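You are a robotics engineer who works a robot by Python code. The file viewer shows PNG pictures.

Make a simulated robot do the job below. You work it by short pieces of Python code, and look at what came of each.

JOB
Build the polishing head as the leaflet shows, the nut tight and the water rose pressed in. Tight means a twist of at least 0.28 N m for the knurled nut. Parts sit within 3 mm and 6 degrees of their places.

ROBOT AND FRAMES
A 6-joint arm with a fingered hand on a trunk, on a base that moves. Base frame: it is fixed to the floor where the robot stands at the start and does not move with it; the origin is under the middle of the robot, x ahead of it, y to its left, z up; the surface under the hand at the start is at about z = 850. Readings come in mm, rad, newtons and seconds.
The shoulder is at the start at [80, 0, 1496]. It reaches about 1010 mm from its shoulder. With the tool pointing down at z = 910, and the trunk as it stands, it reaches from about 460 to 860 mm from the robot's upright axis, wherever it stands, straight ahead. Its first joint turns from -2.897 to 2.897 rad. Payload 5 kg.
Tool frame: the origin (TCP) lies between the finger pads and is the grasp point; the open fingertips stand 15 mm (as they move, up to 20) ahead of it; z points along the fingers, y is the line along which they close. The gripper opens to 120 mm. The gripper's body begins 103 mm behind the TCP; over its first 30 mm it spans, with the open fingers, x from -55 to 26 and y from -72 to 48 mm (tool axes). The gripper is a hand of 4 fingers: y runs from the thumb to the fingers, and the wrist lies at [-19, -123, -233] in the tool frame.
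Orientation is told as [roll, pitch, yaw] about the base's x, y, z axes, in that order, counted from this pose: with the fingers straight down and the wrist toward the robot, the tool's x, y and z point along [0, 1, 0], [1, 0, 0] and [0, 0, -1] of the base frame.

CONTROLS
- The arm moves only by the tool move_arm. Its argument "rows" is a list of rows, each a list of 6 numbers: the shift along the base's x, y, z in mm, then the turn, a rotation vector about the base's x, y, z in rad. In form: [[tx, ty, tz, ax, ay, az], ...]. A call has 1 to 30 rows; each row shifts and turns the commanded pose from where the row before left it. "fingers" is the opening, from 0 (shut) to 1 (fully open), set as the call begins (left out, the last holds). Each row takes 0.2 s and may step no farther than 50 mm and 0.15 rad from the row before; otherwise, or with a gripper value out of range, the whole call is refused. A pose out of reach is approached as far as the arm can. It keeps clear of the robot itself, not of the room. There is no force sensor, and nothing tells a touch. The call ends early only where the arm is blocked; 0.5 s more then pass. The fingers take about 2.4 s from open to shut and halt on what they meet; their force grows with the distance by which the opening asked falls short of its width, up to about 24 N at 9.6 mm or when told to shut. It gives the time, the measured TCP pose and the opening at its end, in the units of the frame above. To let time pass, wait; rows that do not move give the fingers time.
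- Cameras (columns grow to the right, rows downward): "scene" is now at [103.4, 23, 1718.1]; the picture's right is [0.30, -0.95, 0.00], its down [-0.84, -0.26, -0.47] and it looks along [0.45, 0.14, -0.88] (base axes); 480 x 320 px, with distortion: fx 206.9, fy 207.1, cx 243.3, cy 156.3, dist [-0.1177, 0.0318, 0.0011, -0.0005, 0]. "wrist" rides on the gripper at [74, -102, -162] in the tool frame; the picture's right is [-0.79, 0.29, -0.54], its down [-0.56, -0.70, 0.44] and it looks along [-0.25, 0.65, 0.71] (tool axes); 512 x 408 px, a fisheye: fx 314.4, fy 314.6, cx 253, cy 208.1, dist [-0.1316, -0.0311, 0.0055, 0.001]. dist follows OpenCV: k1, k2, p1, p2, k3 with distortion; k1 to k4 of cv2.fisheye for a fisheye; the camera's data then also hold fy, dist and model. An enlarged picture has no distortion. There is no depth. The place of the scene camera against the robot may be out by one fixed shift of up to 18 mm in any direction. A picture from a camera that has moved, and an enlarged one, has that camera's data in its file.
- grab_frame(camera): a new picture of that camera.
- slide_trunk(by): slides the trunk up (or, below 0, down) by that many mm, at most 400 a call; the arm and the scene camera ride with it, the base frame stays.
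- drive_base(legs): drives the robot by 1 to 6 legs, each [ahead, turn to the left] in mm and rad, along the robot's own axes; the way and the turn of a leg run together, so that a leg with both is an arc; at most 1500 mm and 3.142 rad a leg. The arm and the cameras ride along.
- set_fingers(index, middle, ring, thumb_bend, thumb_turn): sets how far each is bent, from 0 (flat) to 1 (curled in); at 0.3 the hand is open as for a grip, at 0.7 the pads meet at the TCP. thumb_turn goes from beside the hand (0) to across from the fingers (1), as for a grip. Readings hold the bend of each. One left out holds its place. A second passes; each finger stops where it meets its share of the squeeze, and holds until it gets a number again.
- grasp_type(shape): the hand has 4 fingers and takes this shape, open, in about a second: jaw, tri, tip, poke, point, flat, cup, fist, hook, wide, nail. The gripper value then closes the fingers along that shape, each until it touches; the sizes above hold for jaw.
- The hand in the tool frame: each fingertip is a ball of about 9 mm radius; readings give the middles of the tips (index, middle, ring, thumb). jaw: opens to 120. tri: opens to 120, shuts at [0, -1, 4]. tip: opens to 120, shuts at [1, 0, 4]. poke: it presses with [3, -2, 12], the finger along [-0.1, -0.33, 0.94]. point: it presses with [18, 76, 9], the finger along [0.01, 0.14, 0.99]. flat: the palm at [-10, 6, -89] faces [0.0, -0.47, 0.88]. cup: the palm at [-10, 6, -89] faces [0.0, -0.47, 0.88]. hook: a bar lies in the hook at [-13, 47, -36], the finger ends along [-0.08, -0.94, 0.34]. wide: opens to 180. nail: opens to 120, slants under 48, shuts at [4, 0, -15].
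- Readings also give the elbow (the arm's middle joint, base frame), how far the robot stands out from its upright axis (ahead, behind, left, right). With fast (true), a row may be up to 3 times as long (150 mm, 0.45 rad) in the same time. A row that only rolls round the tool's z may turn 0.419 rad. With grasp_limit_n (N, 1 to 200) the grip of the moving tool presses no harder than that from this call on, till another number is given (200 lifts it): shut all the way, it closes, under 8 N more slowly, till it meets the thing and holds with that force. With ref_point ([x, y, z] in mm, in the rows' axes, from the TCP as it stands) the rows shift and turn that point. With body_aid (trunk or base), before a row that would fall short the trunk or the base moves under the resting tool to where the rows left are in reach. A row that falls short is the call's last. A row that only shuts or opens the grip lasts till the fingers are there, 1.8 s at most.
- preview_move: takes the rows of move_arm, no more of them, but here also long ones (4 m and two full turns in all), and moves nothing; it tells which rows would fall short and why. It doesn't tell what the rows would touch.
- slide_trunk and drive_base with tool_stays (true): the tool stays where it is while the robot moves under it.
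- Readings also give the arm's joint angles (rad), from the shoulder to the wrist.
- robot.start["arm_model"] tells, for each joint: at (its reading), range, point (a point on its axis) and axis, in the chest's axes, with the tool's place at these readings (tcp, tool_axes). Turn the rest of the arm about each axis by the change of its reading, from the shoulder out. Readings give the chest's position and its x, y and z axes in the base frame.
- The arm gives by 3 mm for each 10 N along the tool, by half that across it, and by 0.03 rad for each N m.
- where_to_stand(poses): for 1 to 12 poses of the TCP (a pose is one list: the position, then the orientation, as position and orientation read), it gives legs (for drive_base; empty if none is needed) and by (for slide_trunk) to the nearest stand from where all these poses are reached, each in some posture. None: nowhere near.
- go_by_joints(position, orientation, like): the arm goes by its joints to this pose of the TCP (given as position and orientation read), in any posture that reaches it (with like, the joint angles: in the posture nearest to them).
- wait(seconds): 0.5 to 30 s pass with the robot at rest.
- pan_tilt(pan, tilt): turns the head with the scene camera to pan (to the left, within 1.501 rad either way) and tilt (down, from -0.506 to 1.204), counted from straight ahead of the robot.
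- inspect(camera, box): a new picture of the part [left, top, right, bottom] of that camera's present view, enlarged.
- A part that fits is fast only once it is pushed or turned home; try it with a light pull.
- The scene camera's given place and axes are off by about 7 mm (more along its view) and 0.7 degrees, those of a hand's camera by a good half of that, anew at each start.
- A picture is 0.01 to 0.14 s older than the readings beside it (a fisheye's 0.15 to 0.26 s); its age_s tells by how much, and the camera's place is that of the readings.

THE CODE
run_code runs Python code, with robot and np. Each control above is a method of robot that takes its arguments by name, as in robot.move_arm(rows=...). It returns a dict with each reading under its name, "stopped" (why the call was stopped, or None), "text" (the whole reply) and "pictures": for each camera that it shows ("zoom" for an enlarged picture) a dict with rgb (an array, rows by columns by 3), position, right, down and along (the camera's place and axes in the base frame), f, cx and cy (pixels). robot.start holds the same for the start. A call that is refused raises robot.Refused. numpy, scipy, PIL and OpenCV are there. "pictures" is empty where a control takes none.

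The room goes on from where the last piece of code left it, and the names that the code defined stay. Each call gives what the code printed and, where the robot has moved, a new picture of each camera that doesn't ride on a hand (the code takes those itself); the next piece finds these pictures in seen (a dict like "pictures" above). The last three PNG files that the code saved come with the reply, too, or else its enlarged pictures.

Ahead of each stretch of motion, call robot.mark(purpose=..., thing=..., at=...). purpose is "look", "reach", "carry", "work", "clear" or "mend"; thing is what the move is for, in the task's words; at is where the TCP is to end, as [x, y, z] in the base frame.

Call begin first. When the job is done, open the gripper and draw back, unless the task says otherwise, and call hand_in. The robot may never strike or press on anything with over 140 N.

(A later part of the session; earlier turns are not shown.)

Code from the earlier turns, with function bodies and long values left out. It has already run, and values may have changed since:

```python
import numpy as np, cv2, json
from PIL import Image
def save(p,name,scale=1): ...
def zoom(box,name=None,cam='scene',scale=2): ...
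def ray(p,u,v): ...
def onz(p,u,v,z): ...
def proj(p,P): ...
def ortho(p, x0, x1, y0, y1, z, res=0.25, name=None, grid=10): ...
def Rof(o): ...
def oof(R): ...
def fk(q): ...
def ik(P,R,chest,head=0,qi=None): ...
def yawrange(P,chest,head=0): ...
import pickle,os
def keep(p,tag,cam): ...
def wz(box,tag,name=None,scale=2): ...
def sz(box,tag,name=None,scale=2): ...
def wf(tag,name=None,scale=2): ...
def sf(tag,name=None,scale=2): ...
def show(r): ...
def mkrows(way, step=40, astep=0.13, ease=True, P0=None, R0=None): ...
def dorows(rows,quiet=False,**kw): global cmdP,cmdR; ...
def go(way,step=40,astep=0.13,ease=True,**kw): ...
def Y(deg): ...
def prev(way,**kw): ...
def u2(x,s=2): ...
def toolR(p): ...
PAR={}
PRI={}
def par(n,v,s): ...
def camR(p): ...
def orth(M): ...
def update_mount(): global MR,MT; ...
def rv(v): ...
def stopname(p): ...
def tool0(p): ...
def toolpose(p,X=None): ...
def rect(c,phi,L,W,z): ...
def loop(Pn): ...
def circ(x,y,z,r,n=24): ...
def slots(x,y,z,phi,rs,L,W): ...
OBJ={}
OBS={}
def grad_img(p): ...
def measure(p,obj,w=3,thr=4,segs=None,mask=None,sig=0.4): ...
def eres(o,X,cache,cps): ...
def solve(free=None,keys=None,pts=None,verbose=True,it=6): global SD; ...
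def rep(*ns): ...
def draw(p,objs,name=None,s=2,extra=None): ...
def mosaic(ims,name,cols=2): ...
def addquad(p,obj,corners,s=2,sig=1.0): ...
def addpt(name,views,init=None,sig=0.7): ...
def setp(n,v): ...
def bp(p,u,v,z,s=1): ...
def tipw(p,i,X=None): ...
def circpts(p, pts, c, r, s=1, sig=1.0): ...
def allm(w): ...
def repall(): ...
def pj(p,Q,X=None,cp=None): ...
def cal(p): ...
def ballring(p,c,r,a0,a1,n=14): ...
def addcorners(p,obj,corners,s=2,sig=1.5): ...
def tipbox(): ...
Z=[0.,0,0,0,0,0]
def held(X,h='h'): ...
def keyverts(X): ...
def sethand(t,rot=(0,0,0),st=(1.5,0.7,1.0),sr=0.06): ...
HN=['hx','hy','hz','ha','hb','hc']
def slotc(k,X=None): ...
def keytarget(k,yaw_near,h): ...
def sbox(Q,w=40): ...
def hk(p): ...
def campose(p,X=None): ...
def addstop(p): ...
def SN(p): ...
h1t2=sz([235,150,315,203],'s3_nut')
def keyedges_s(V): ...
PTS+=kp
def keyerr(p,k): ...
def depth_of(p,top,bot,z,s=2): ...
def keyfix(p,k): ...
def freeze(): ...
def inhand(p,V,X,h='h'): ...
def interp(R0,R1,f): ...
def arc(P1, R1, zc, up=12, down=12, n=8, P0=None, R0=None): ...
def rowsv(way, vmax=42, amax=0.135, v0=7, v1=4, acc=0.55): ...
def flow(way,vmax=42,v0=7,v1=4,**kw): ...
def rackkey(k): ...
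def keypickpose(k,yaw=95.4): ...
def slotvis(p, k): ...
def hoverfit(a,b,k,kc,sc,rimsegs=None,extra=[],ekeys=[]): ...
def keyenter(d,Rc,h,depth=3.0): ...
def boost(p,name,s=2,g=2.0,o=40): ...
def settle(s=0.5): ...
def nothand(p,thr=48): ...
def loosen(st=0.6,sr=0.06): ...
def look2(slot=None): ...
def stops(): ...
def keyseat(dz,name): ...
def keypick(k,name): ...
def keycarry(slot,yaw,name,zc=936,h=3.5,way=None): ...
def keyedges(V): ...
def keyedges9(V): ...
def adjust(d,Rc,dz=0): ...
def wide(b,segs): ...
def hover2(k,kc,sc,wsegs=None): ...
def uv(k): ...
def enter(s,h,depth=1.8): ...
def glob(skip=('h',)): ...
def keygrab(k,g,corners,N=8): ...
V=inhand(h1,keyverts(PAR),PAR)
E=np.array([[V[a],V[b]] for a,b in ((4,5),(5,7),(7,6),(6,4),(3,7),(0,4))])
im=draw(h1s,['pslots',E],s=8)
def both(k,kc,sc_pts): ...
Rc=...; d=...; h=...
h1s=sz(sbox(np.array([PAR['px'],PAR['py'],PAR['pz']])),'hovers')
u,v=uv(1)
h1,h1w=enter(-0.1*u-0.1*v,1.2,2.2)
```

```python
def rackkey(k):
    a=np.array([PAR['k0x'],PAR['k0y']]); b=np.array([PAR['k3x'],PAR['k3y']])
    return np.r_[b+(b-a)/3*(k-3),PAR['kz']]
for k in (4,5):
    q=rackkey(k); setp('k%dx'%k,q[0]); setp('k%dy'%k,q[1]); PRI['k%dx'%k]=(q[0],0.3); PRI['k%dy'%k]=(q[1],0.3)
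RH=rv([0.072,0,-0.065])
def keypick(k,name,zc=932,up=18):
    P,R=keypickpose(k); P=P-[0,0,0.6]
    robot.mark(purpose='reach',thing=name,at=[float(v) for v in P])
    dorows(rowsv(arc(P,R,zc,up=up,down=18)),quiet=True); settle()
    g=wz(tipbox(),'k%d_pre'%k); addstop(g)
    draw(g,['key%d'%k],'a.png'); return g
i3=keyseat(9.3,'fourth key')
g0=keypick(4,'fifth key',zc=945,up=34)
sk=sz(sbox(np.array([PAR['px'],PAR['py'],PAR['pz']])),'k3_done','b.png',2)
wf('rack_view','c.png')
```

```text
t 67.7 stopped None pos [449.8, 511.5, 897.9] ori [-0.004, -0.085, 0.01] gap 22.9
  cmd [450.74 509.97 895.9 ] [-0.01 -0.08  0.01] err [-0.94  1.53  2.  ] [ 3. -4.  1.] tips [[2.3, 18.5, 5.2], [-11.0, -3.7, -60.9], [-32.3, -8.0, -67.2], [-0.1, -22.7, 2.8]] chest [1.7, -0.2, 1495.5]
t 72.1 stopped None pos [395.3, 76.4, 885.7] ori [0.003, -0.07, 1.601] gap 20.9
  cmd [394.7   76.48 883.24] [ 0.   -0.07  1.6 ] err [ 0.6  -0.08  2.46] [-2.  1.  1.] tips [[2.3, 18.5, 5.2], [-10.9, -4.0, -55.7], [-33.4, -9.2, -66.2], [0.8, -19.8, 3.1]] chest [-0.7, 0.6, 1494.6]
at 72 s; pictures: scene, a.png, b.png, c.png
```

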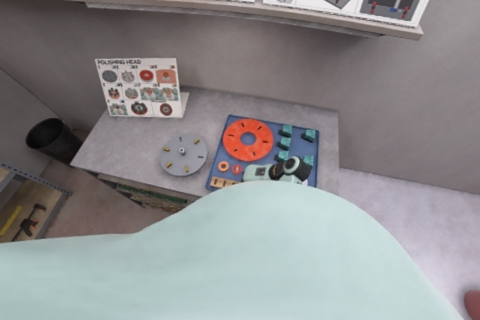

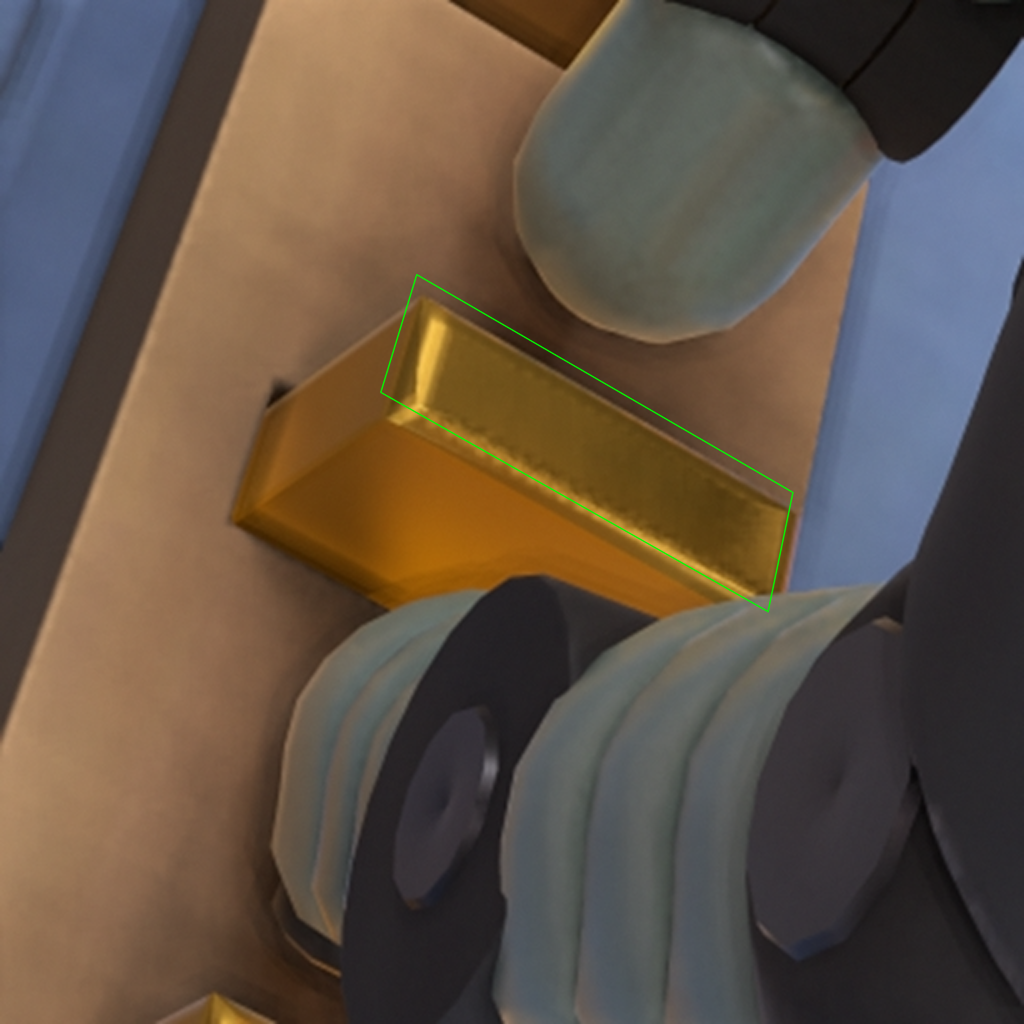

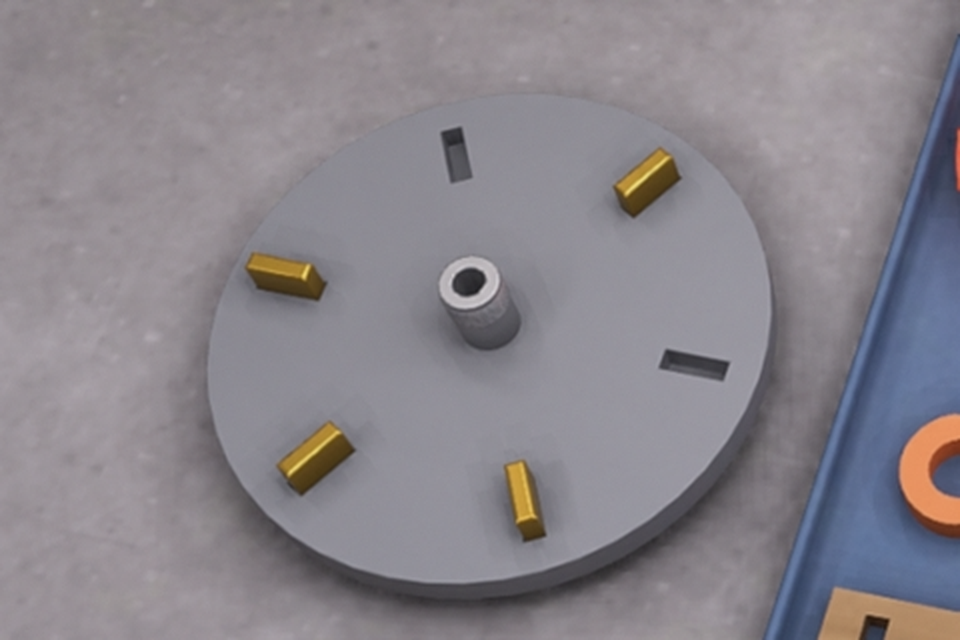

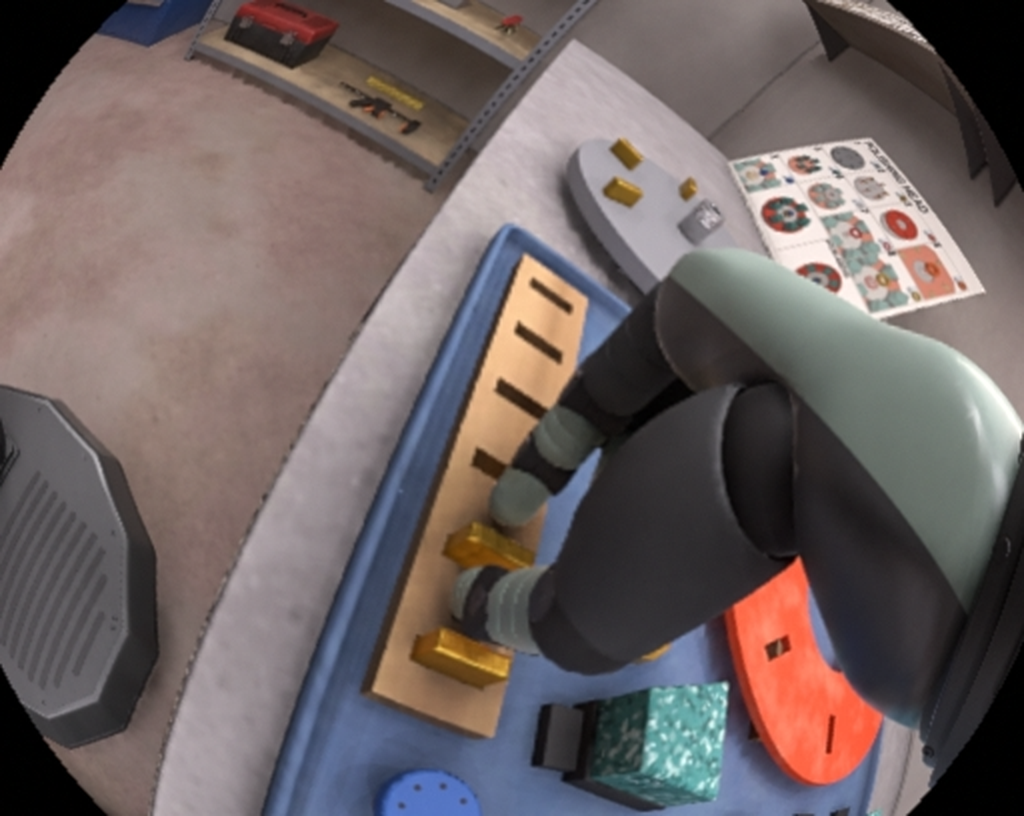

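```python
wsh5=wz([262,330,370,408],'shoe5_a'); wro=wz([180,370,250,408],'rose_a')
mosaic([wsh5['rgb'],wro['rgb']],'d.png')
def keygrab(k,g,corners,N=8):
    addstop(g); n0=len(PTS); addcorners(g,'key%d'%k,corners)
    solve(SN(g)+(['k%dx'%k,'k%dy'%k] if k>=4 else []),[],PTS[n0:],verbose=False)
    P,R=toolpose(g); t0=R.T@(np.array([PAR['k%dx'%k],PAR['k%dy'%k],PAR['kz']])-P); print('key in tool',t0)
    r=dorows([Z],fingers=0.0,grasp_limit_n=N)
    t0=t0+np.array([0.36,-0.5,-0.79])*0.6
    sethand([t0[0],t0[1],t0[2]],(0.075,0,-0.07),st=(0.8,0.8,0.6),sr=0.06)
keygrab(4,g0,[(423,296),(387,420),(799,512)])
h1,h1w,h1s=keycarry(4,5,'fifth key',zc=940,h=3.5)
```

```text
key in tool [ 0.63 -0.74  2.42]
t 73.8 stopped None pos [395.2, 76.4, 885.5] ori [0.003, -0.07, 1.601] gap 1.4
  cmd [394.7   76.48 883.24] [ 0.   -0.07  1.6 ] err [ 0.5  -0.08  2.26] [-2.  1.  1.] tips [[2.5, 8.4, 5.1], [-11.7, -4.0, -61.7], [-32.7, -8.4, -71.4], [-0.4, -13.4, 4.4]] chest [-0.6, 0.4, 1494.6]
t 78.3 stopped None pos [468.7, 341.6, 911.6] ori [0.005, -0.075, 0.025] gap 1.6
  cmd [468.2  340.7  911.61] [ 0.   -0.07  0.02] err [ 0.5   0.9  -0.01] [ 2. -0.  4.] tips [[3.1, 7.8, 5.6], [-10.8, -2.1, -69.0], [-33.4, -4.9, -77.6], [-0.4, -13.4, 4.4]] chest [0.3, 0.4, 1496.0]
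at 78 s; pictures: scene, a.png, b.png, c.png
```

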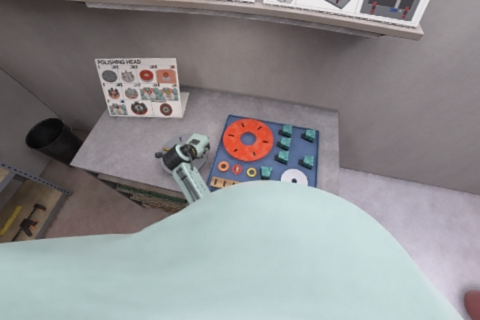

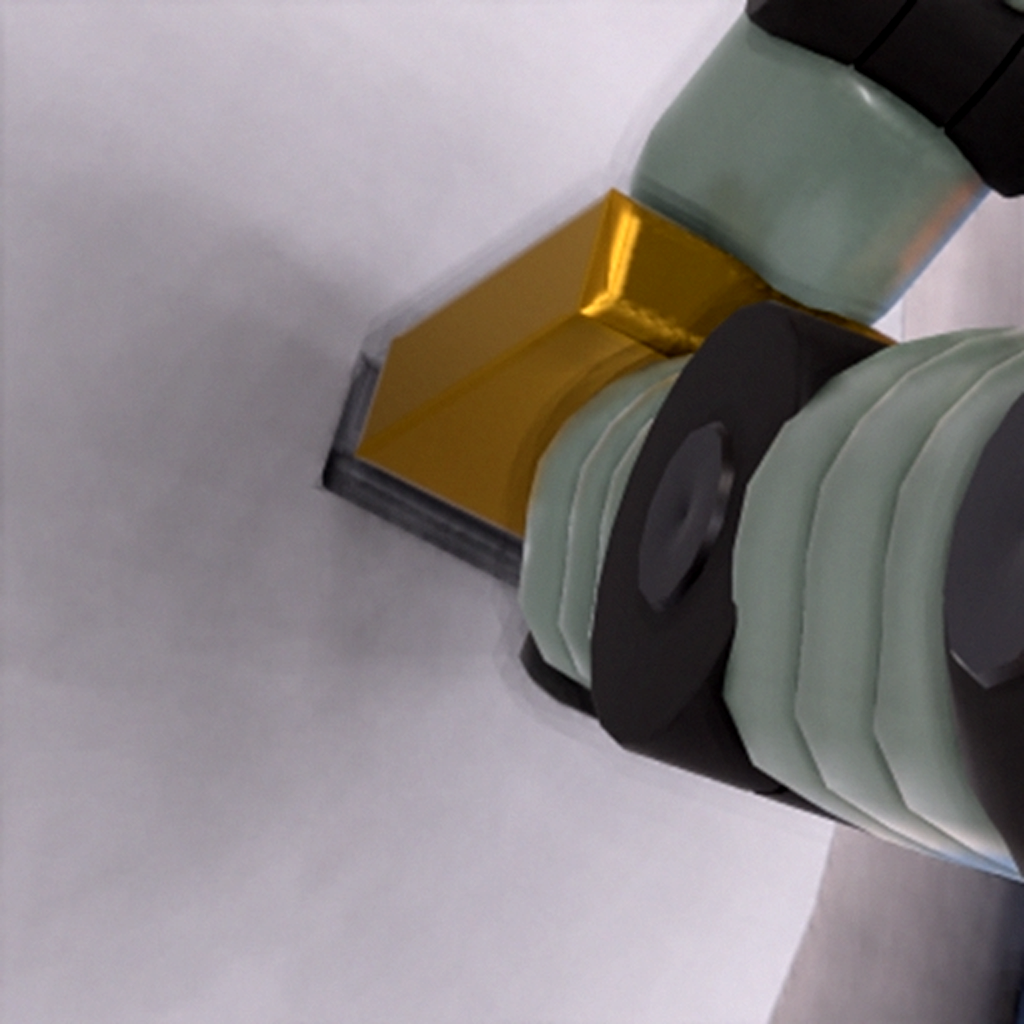

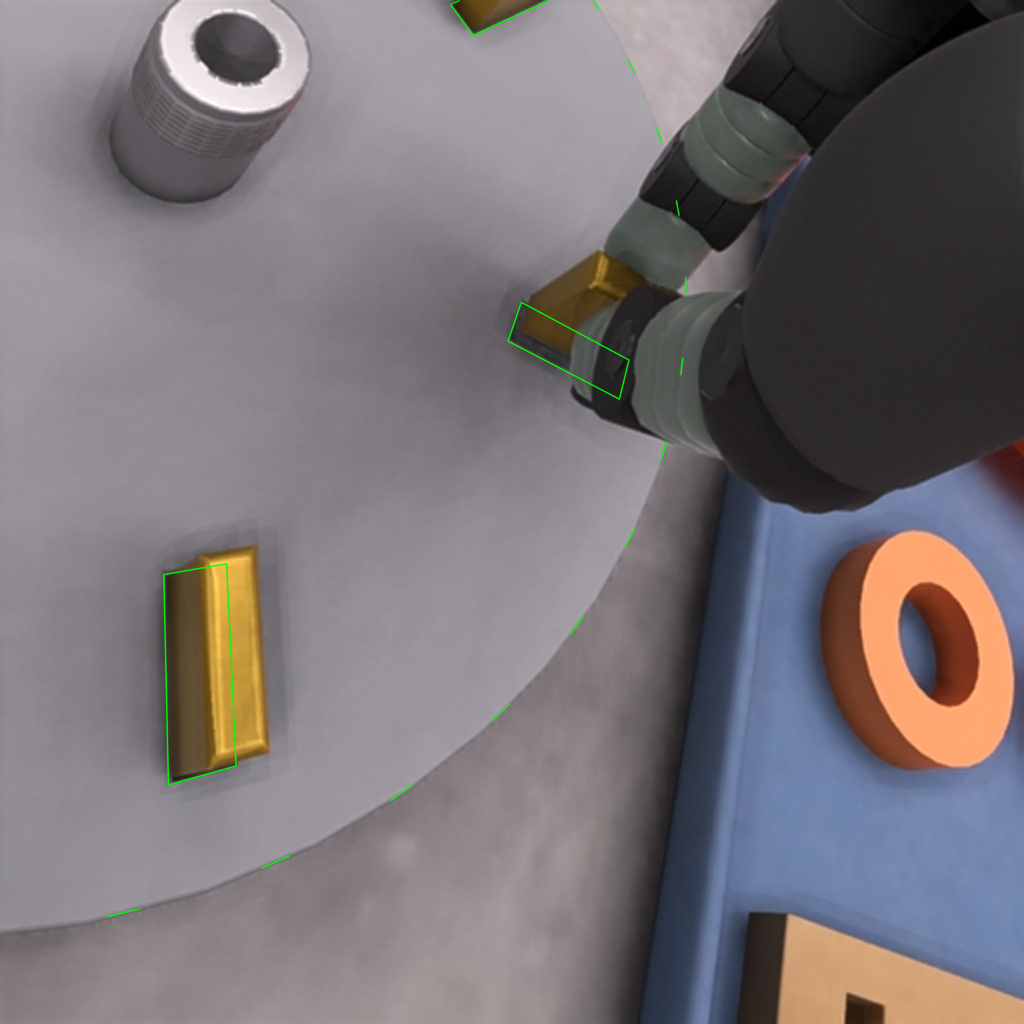

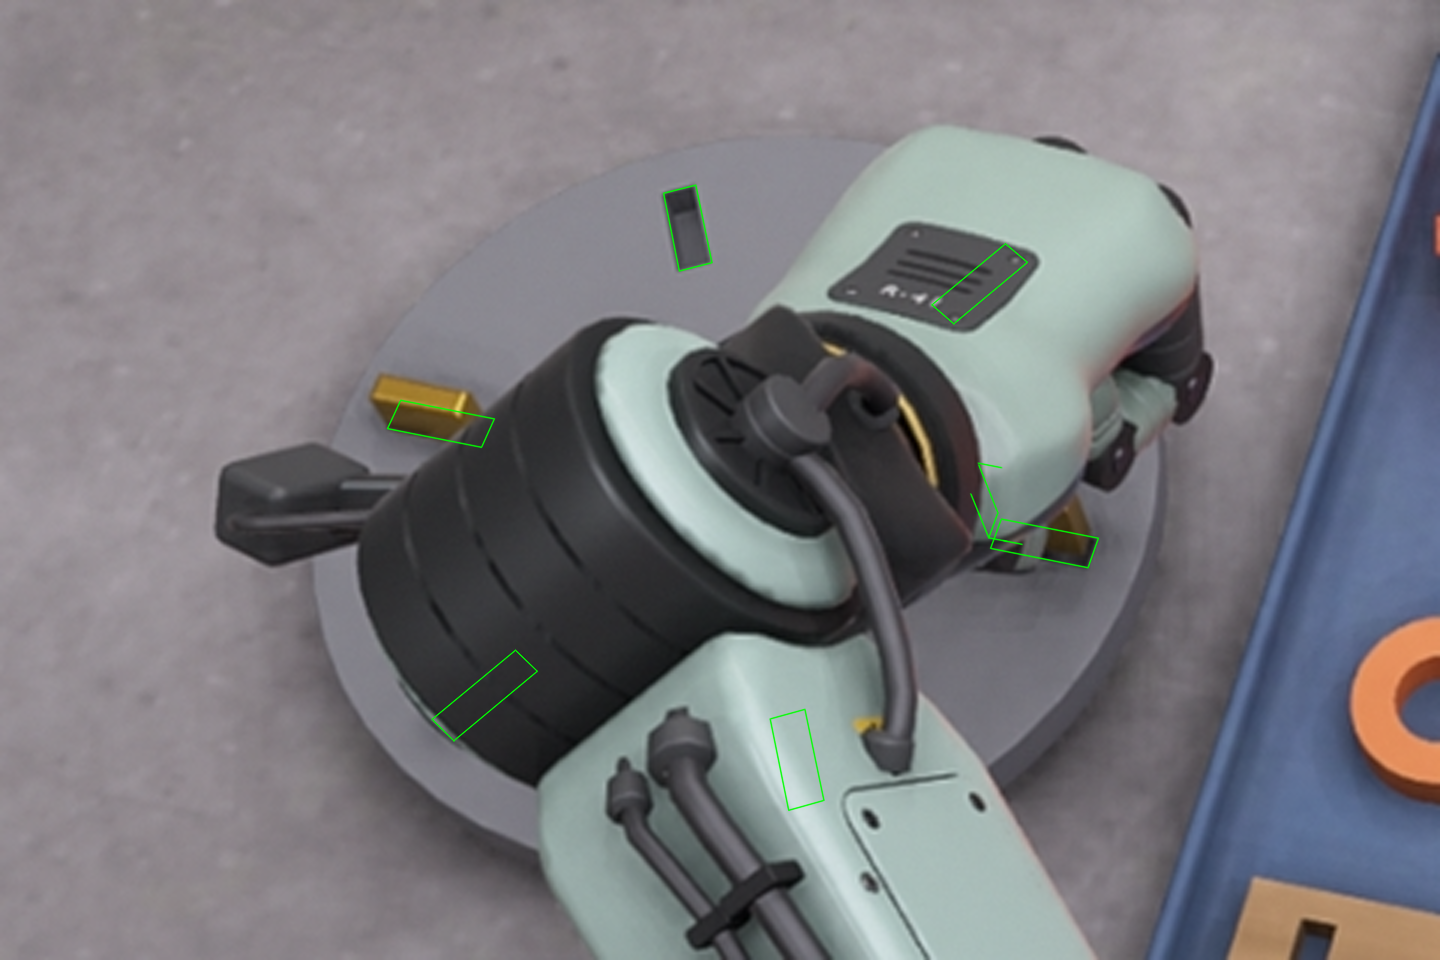

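```python
measure(h1w,'oout',4); measure(h1w,'oin',4)
d,Rc,h=hover2(4,[(613,189),(581,313),(392,340),(356,456)],[(363,353),(321,486)])
os.replace('a.png','b.png')
adjust(d,Rc,-(h-1.3))
h1,h1w=look2(); h1s=sz(sbox(np.array([PAR['px'],PAR['py'],PAR['pz']])),'hovers')
Image.fromarray(cv2.resize(h1s['rgb'],None,fx=8,fy=8,interpolation=cv2.INTER_CUBIC)[1150:1650,2500:3100]).save('c.png')
```

```text
hover/hkn:22,0.31 hover/sv99:12,0.08 hoverw/prim:12,0.29
pts [[-1.5, 1.7], [-2.0, -0.8], [-1.0, 0.5], [-1.2, -1.4], [-1.1, 2.0], [-0.5, 0.5]]
hx=0.50(0.18)  hy=-1.80(0.33)  hz=1.75(0.50)  ha=0.0336(0.0032)  hb=-0.0084(0.0026)  hc=-0.1012(0.0054)
s78.3x=-0.31(0.14)  s78.3y=0.12(0.09)  s78.3z=-0.06(0.22)  s78.3a=-0.0003(0.0016)  s78.3b=0.0005(0.0015)  s78.3c=0.0001(0.0012)
bottom-slot: along -0.30 across 0.53 height 3.85 | lean along -0.008 across -0.041 yaw 0.035
shift [ 0.67 -0.52 -0.05] h 3.8506153972189168
t 79.4 stopped None pos [469.8, 340.0, 908.7] ori [0.007, -0.032, -0.015] gap 1.6
  cmd [468.88 340.18 909.01] [ 0.01 -0.03 -0.01] err [ 0.92 -0.18 -0.31] [-0.  1. -1.] tips [[3.1, 7.8, 5.6], [-10.8, -2.1, -69.0], [-33.4, -4.9, -77.6], [-0.4, -13.4, 4.4]] chest [0.4, 0.5, 1496.0]
at 79 s; pictures: scene, b.png, a.png, c.png
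```

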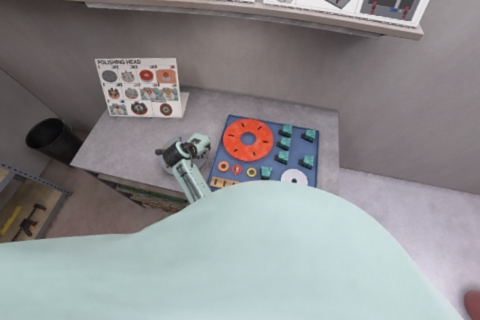

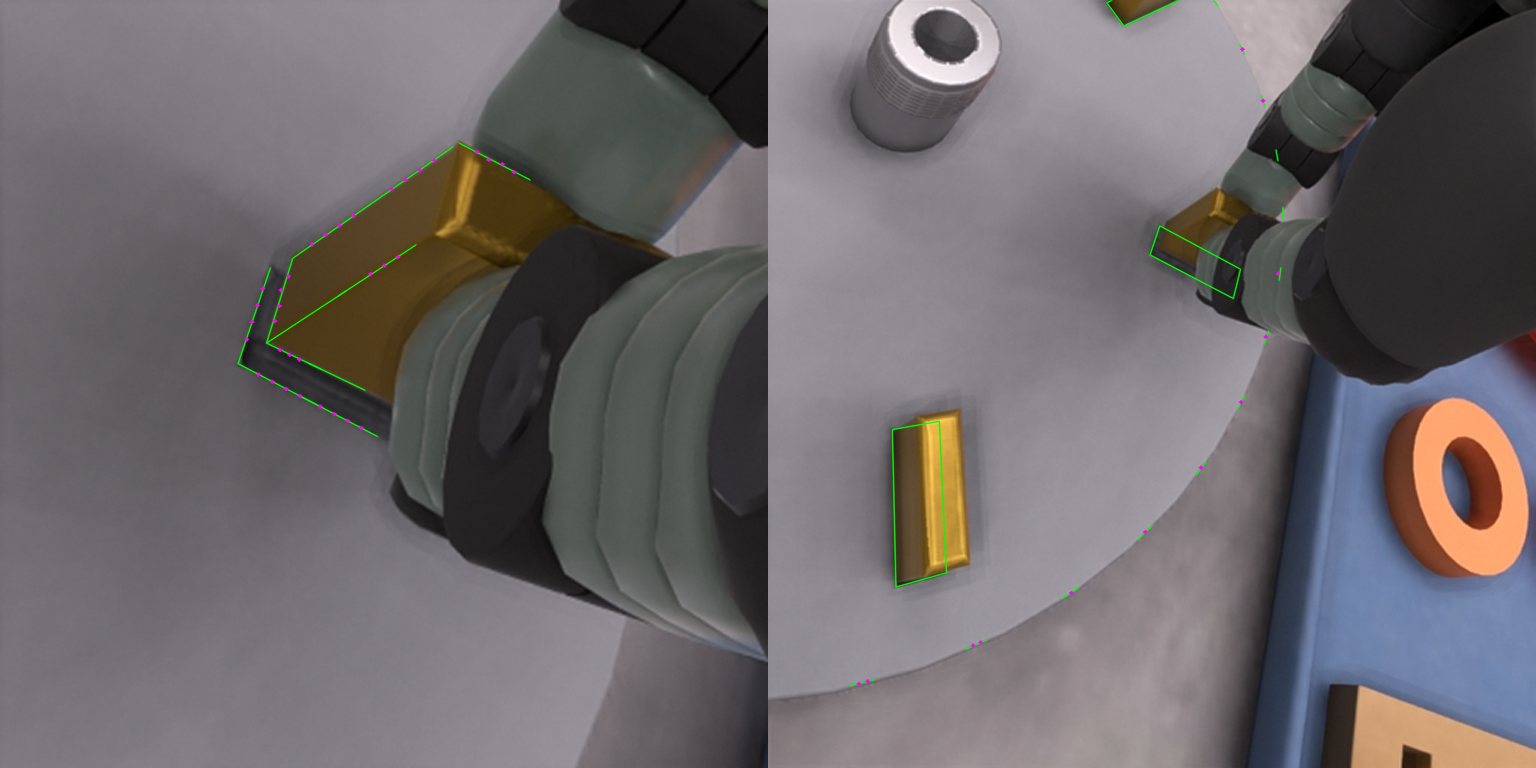

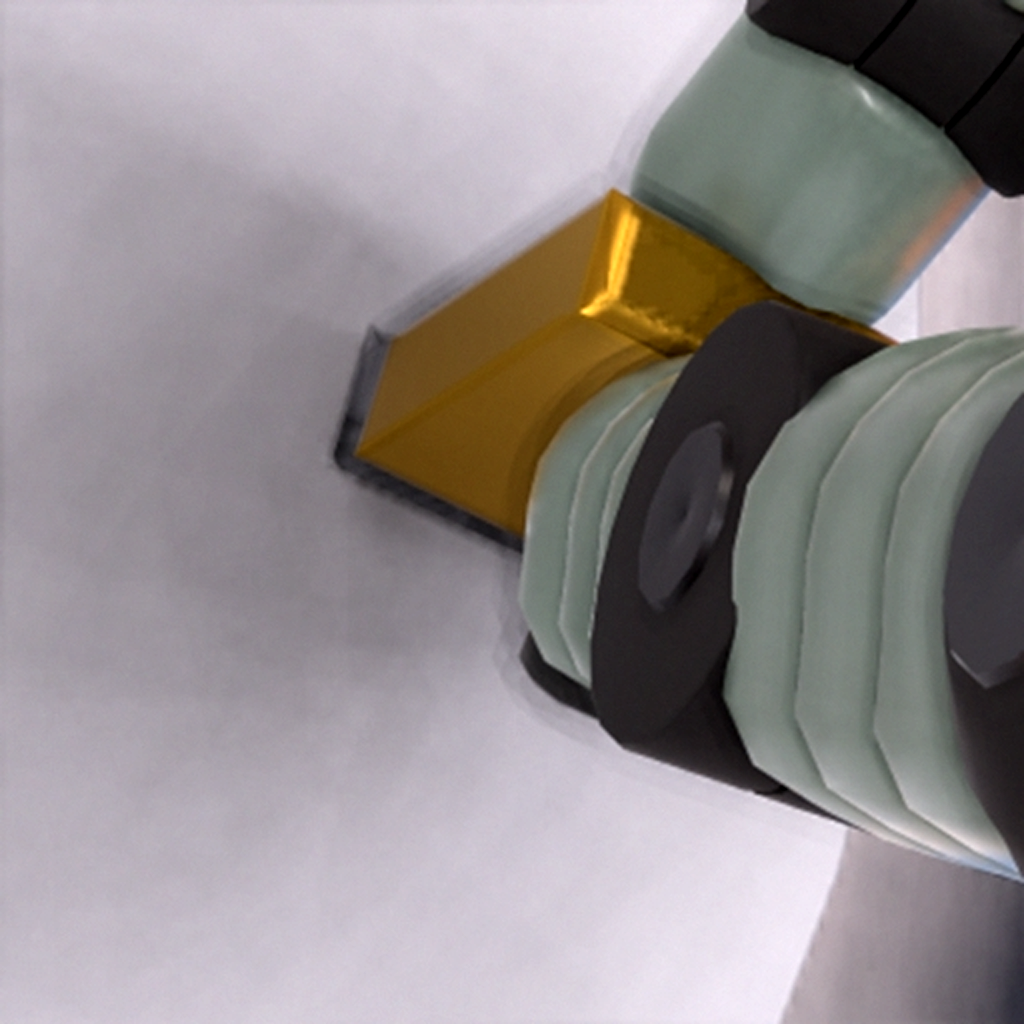

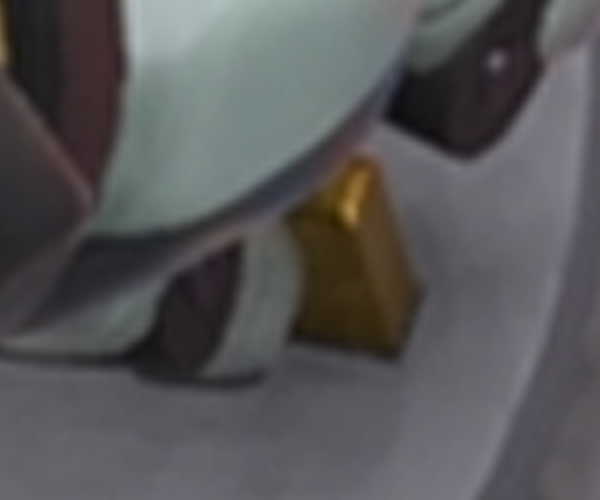

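```python
u,v=uv(4)
h1,h1w=enter(-0.3*u,1.1,2.2)
```

```text
t 81.0 stopped None pos [468.4, 341.4, 905.3] ori [0.007, -0.032, -0.015] gap 1.6
  cmd [468.85 340.48 905.71] [ 0.01 -0.03 -0.01] err [-0.45  0.92 -0.41] [-0.  1. -1.] tips [[3.1, 7.8, 5.6], [-10.8, -2.1, -69.0], [-33.4, -4.9, -77.6], [-0.4, -13.4, 4.4]] chest [0.3, 0.4, 1496.0]
at 81 s; pictures: scene, a.png
```

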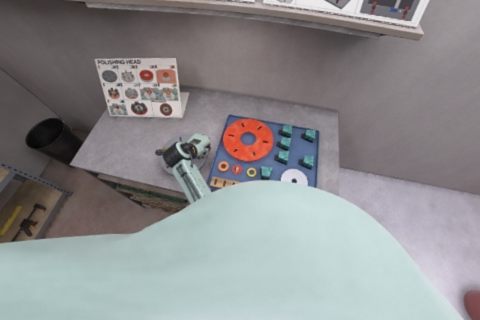

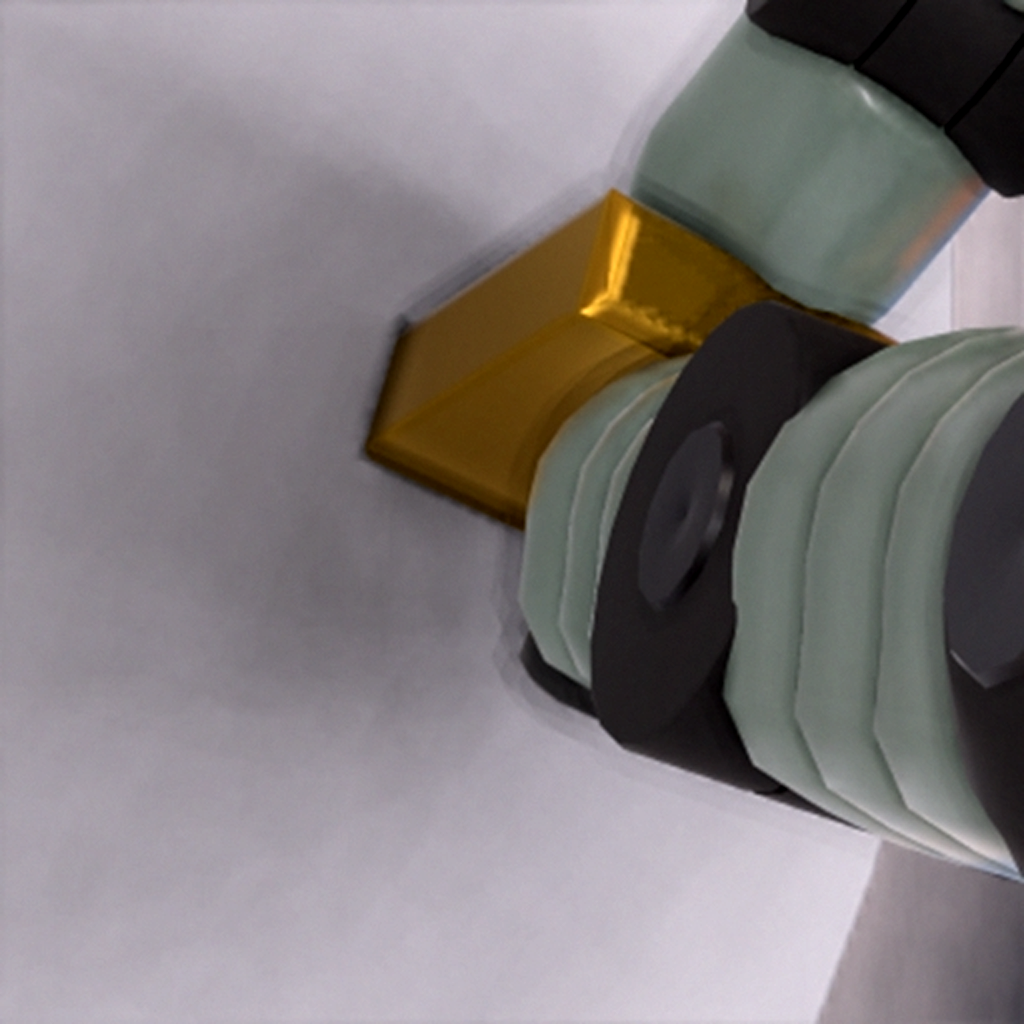

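```python
i3=keyseat(9.0,'fifth key')
P,R=keypickpose(5); print(robot.preview_move(rows=rowsv(arc(P,R,932,up=18,down=18)))['text'])
g0=keypick(5,'sixth key',zc=932,up=18)
wro2=wz([180,330,265,408],'rose_b','b.png'); wsh5b=wz([262,290,380,408],'shoe5_b'); wf('rack_view','c.png')
sk=sz(sbox(np.array([PAR['px'],PAR['py'],PAR['pz']])),'k4_done')
```

```text
t 83.3 stopped None pos [468.7, 340.4, 897.2] ori [0.007, -0.032, -0.015] gap 21.0
  cmd [468.85 340.48 896.71] [ 0.01 -0.03 -0.01] err [-0.15 -0.08  0.49] [-0.  1. -1.] tips [[1.7, 18.3, 5.1], [-12.2, -4.3, -59.0], [-32.8, -7.7, -66.9], [-0.5, -20.6, 2.5]] chest [0.2, 0.4, 1496.0]
every row is in reach
fingertips at the last pose, as now bent (base frame): [[396.0, 56.0, 880.0], [411.0, 29.0, 942.0], [432.0, 25.0, 949.0], [399.0, 16.0, 879.0]]
t 87.5 stopped None pos [397.8, 37.3, 882.8] ori [0.005, -0.072, 1.6] gap 18.9
  cmd [398.32  36.71 883.24] [ 0.   -0.07  1.6 ] err [-0.52  0.59 -0.44] [-0.  3.  0.] tips [[1.7, 18.3, 5.1], [-12.6, -4.3, -54.7], [-32.8, -7.7, -66.9], [0.0, -20.3, 4.0]] chest [0.2, 0.3, 1496.0]
at 88 s; pictures: scene, a.png, b.png, c.png
```

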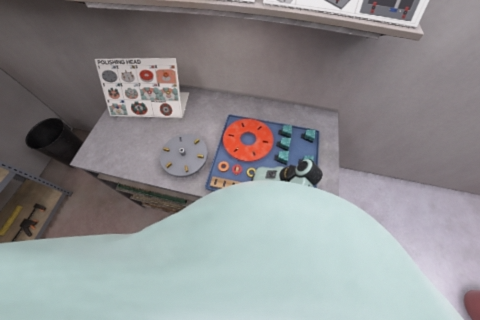

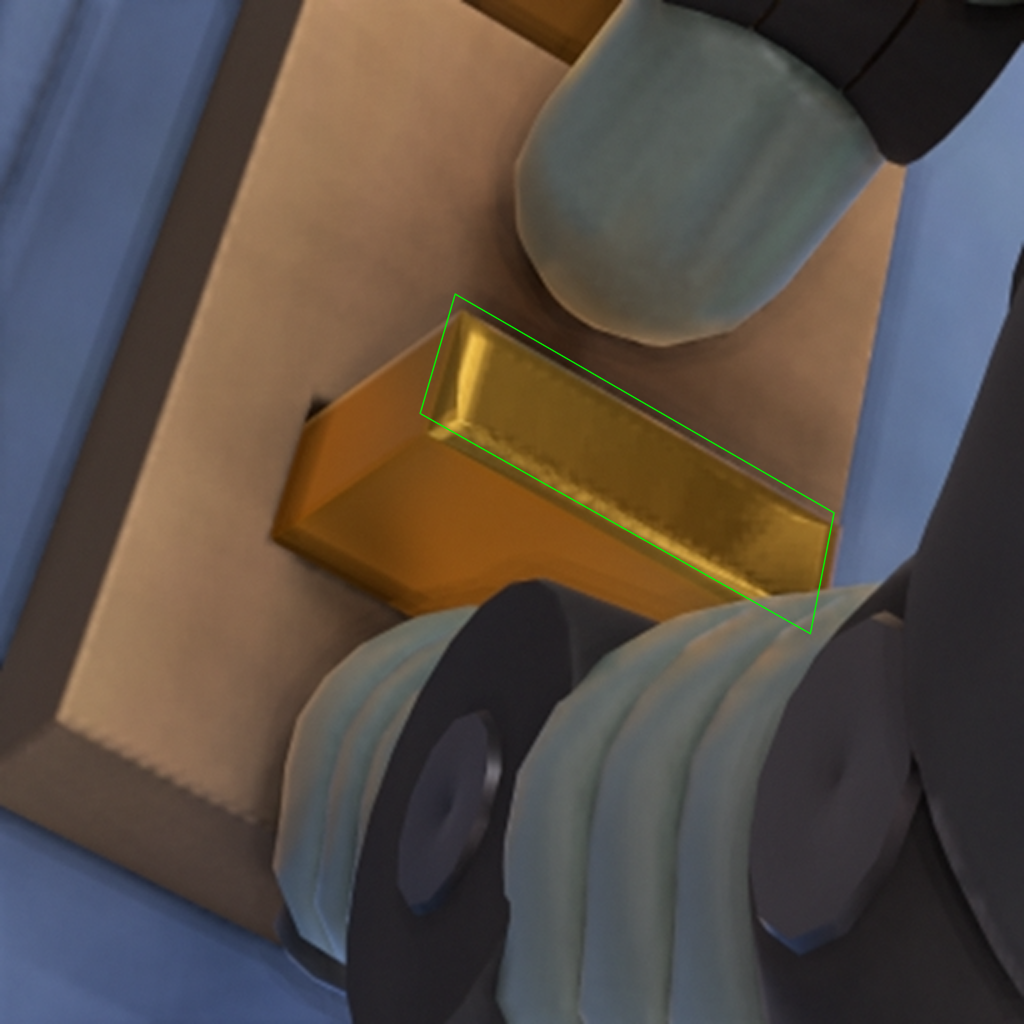

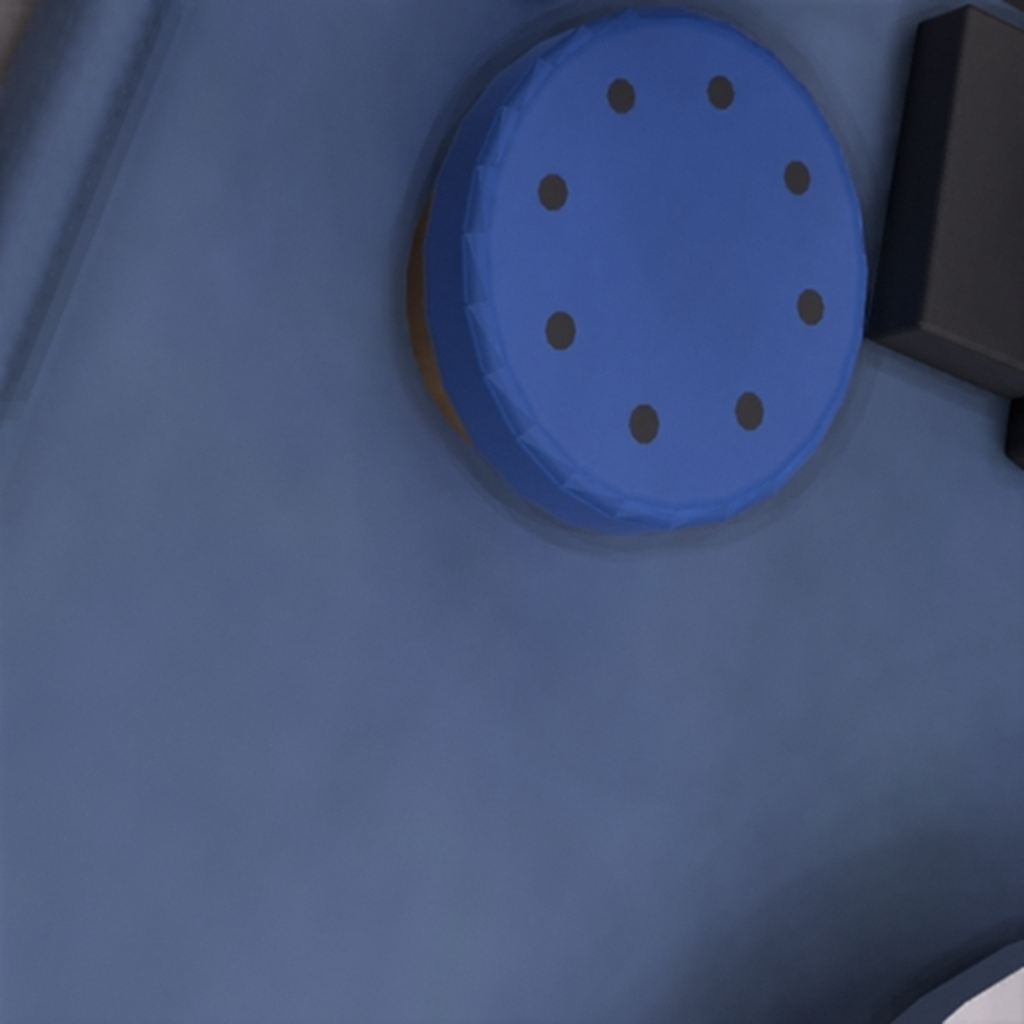

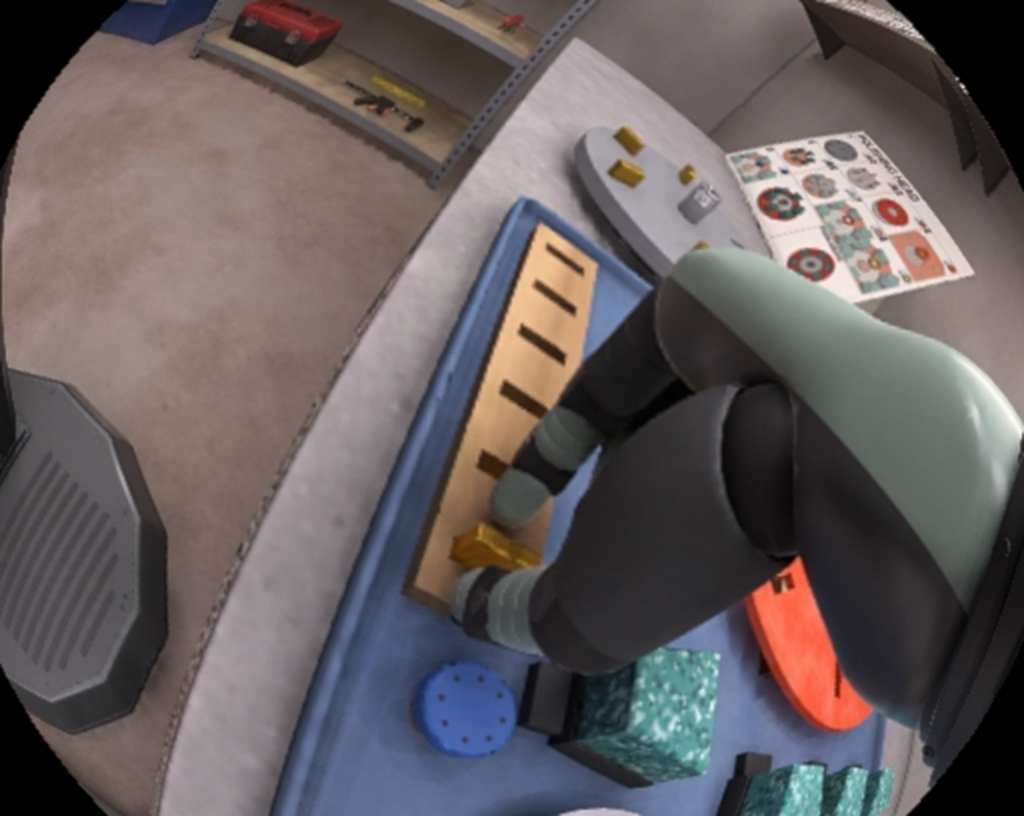

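```python
save(wsh5,'a.png'); save(wsh5b,'b.png'); save(h1t2,'c.png',3)
```

```text
at 88 s; pictures: a.png, b.png, c.png
```

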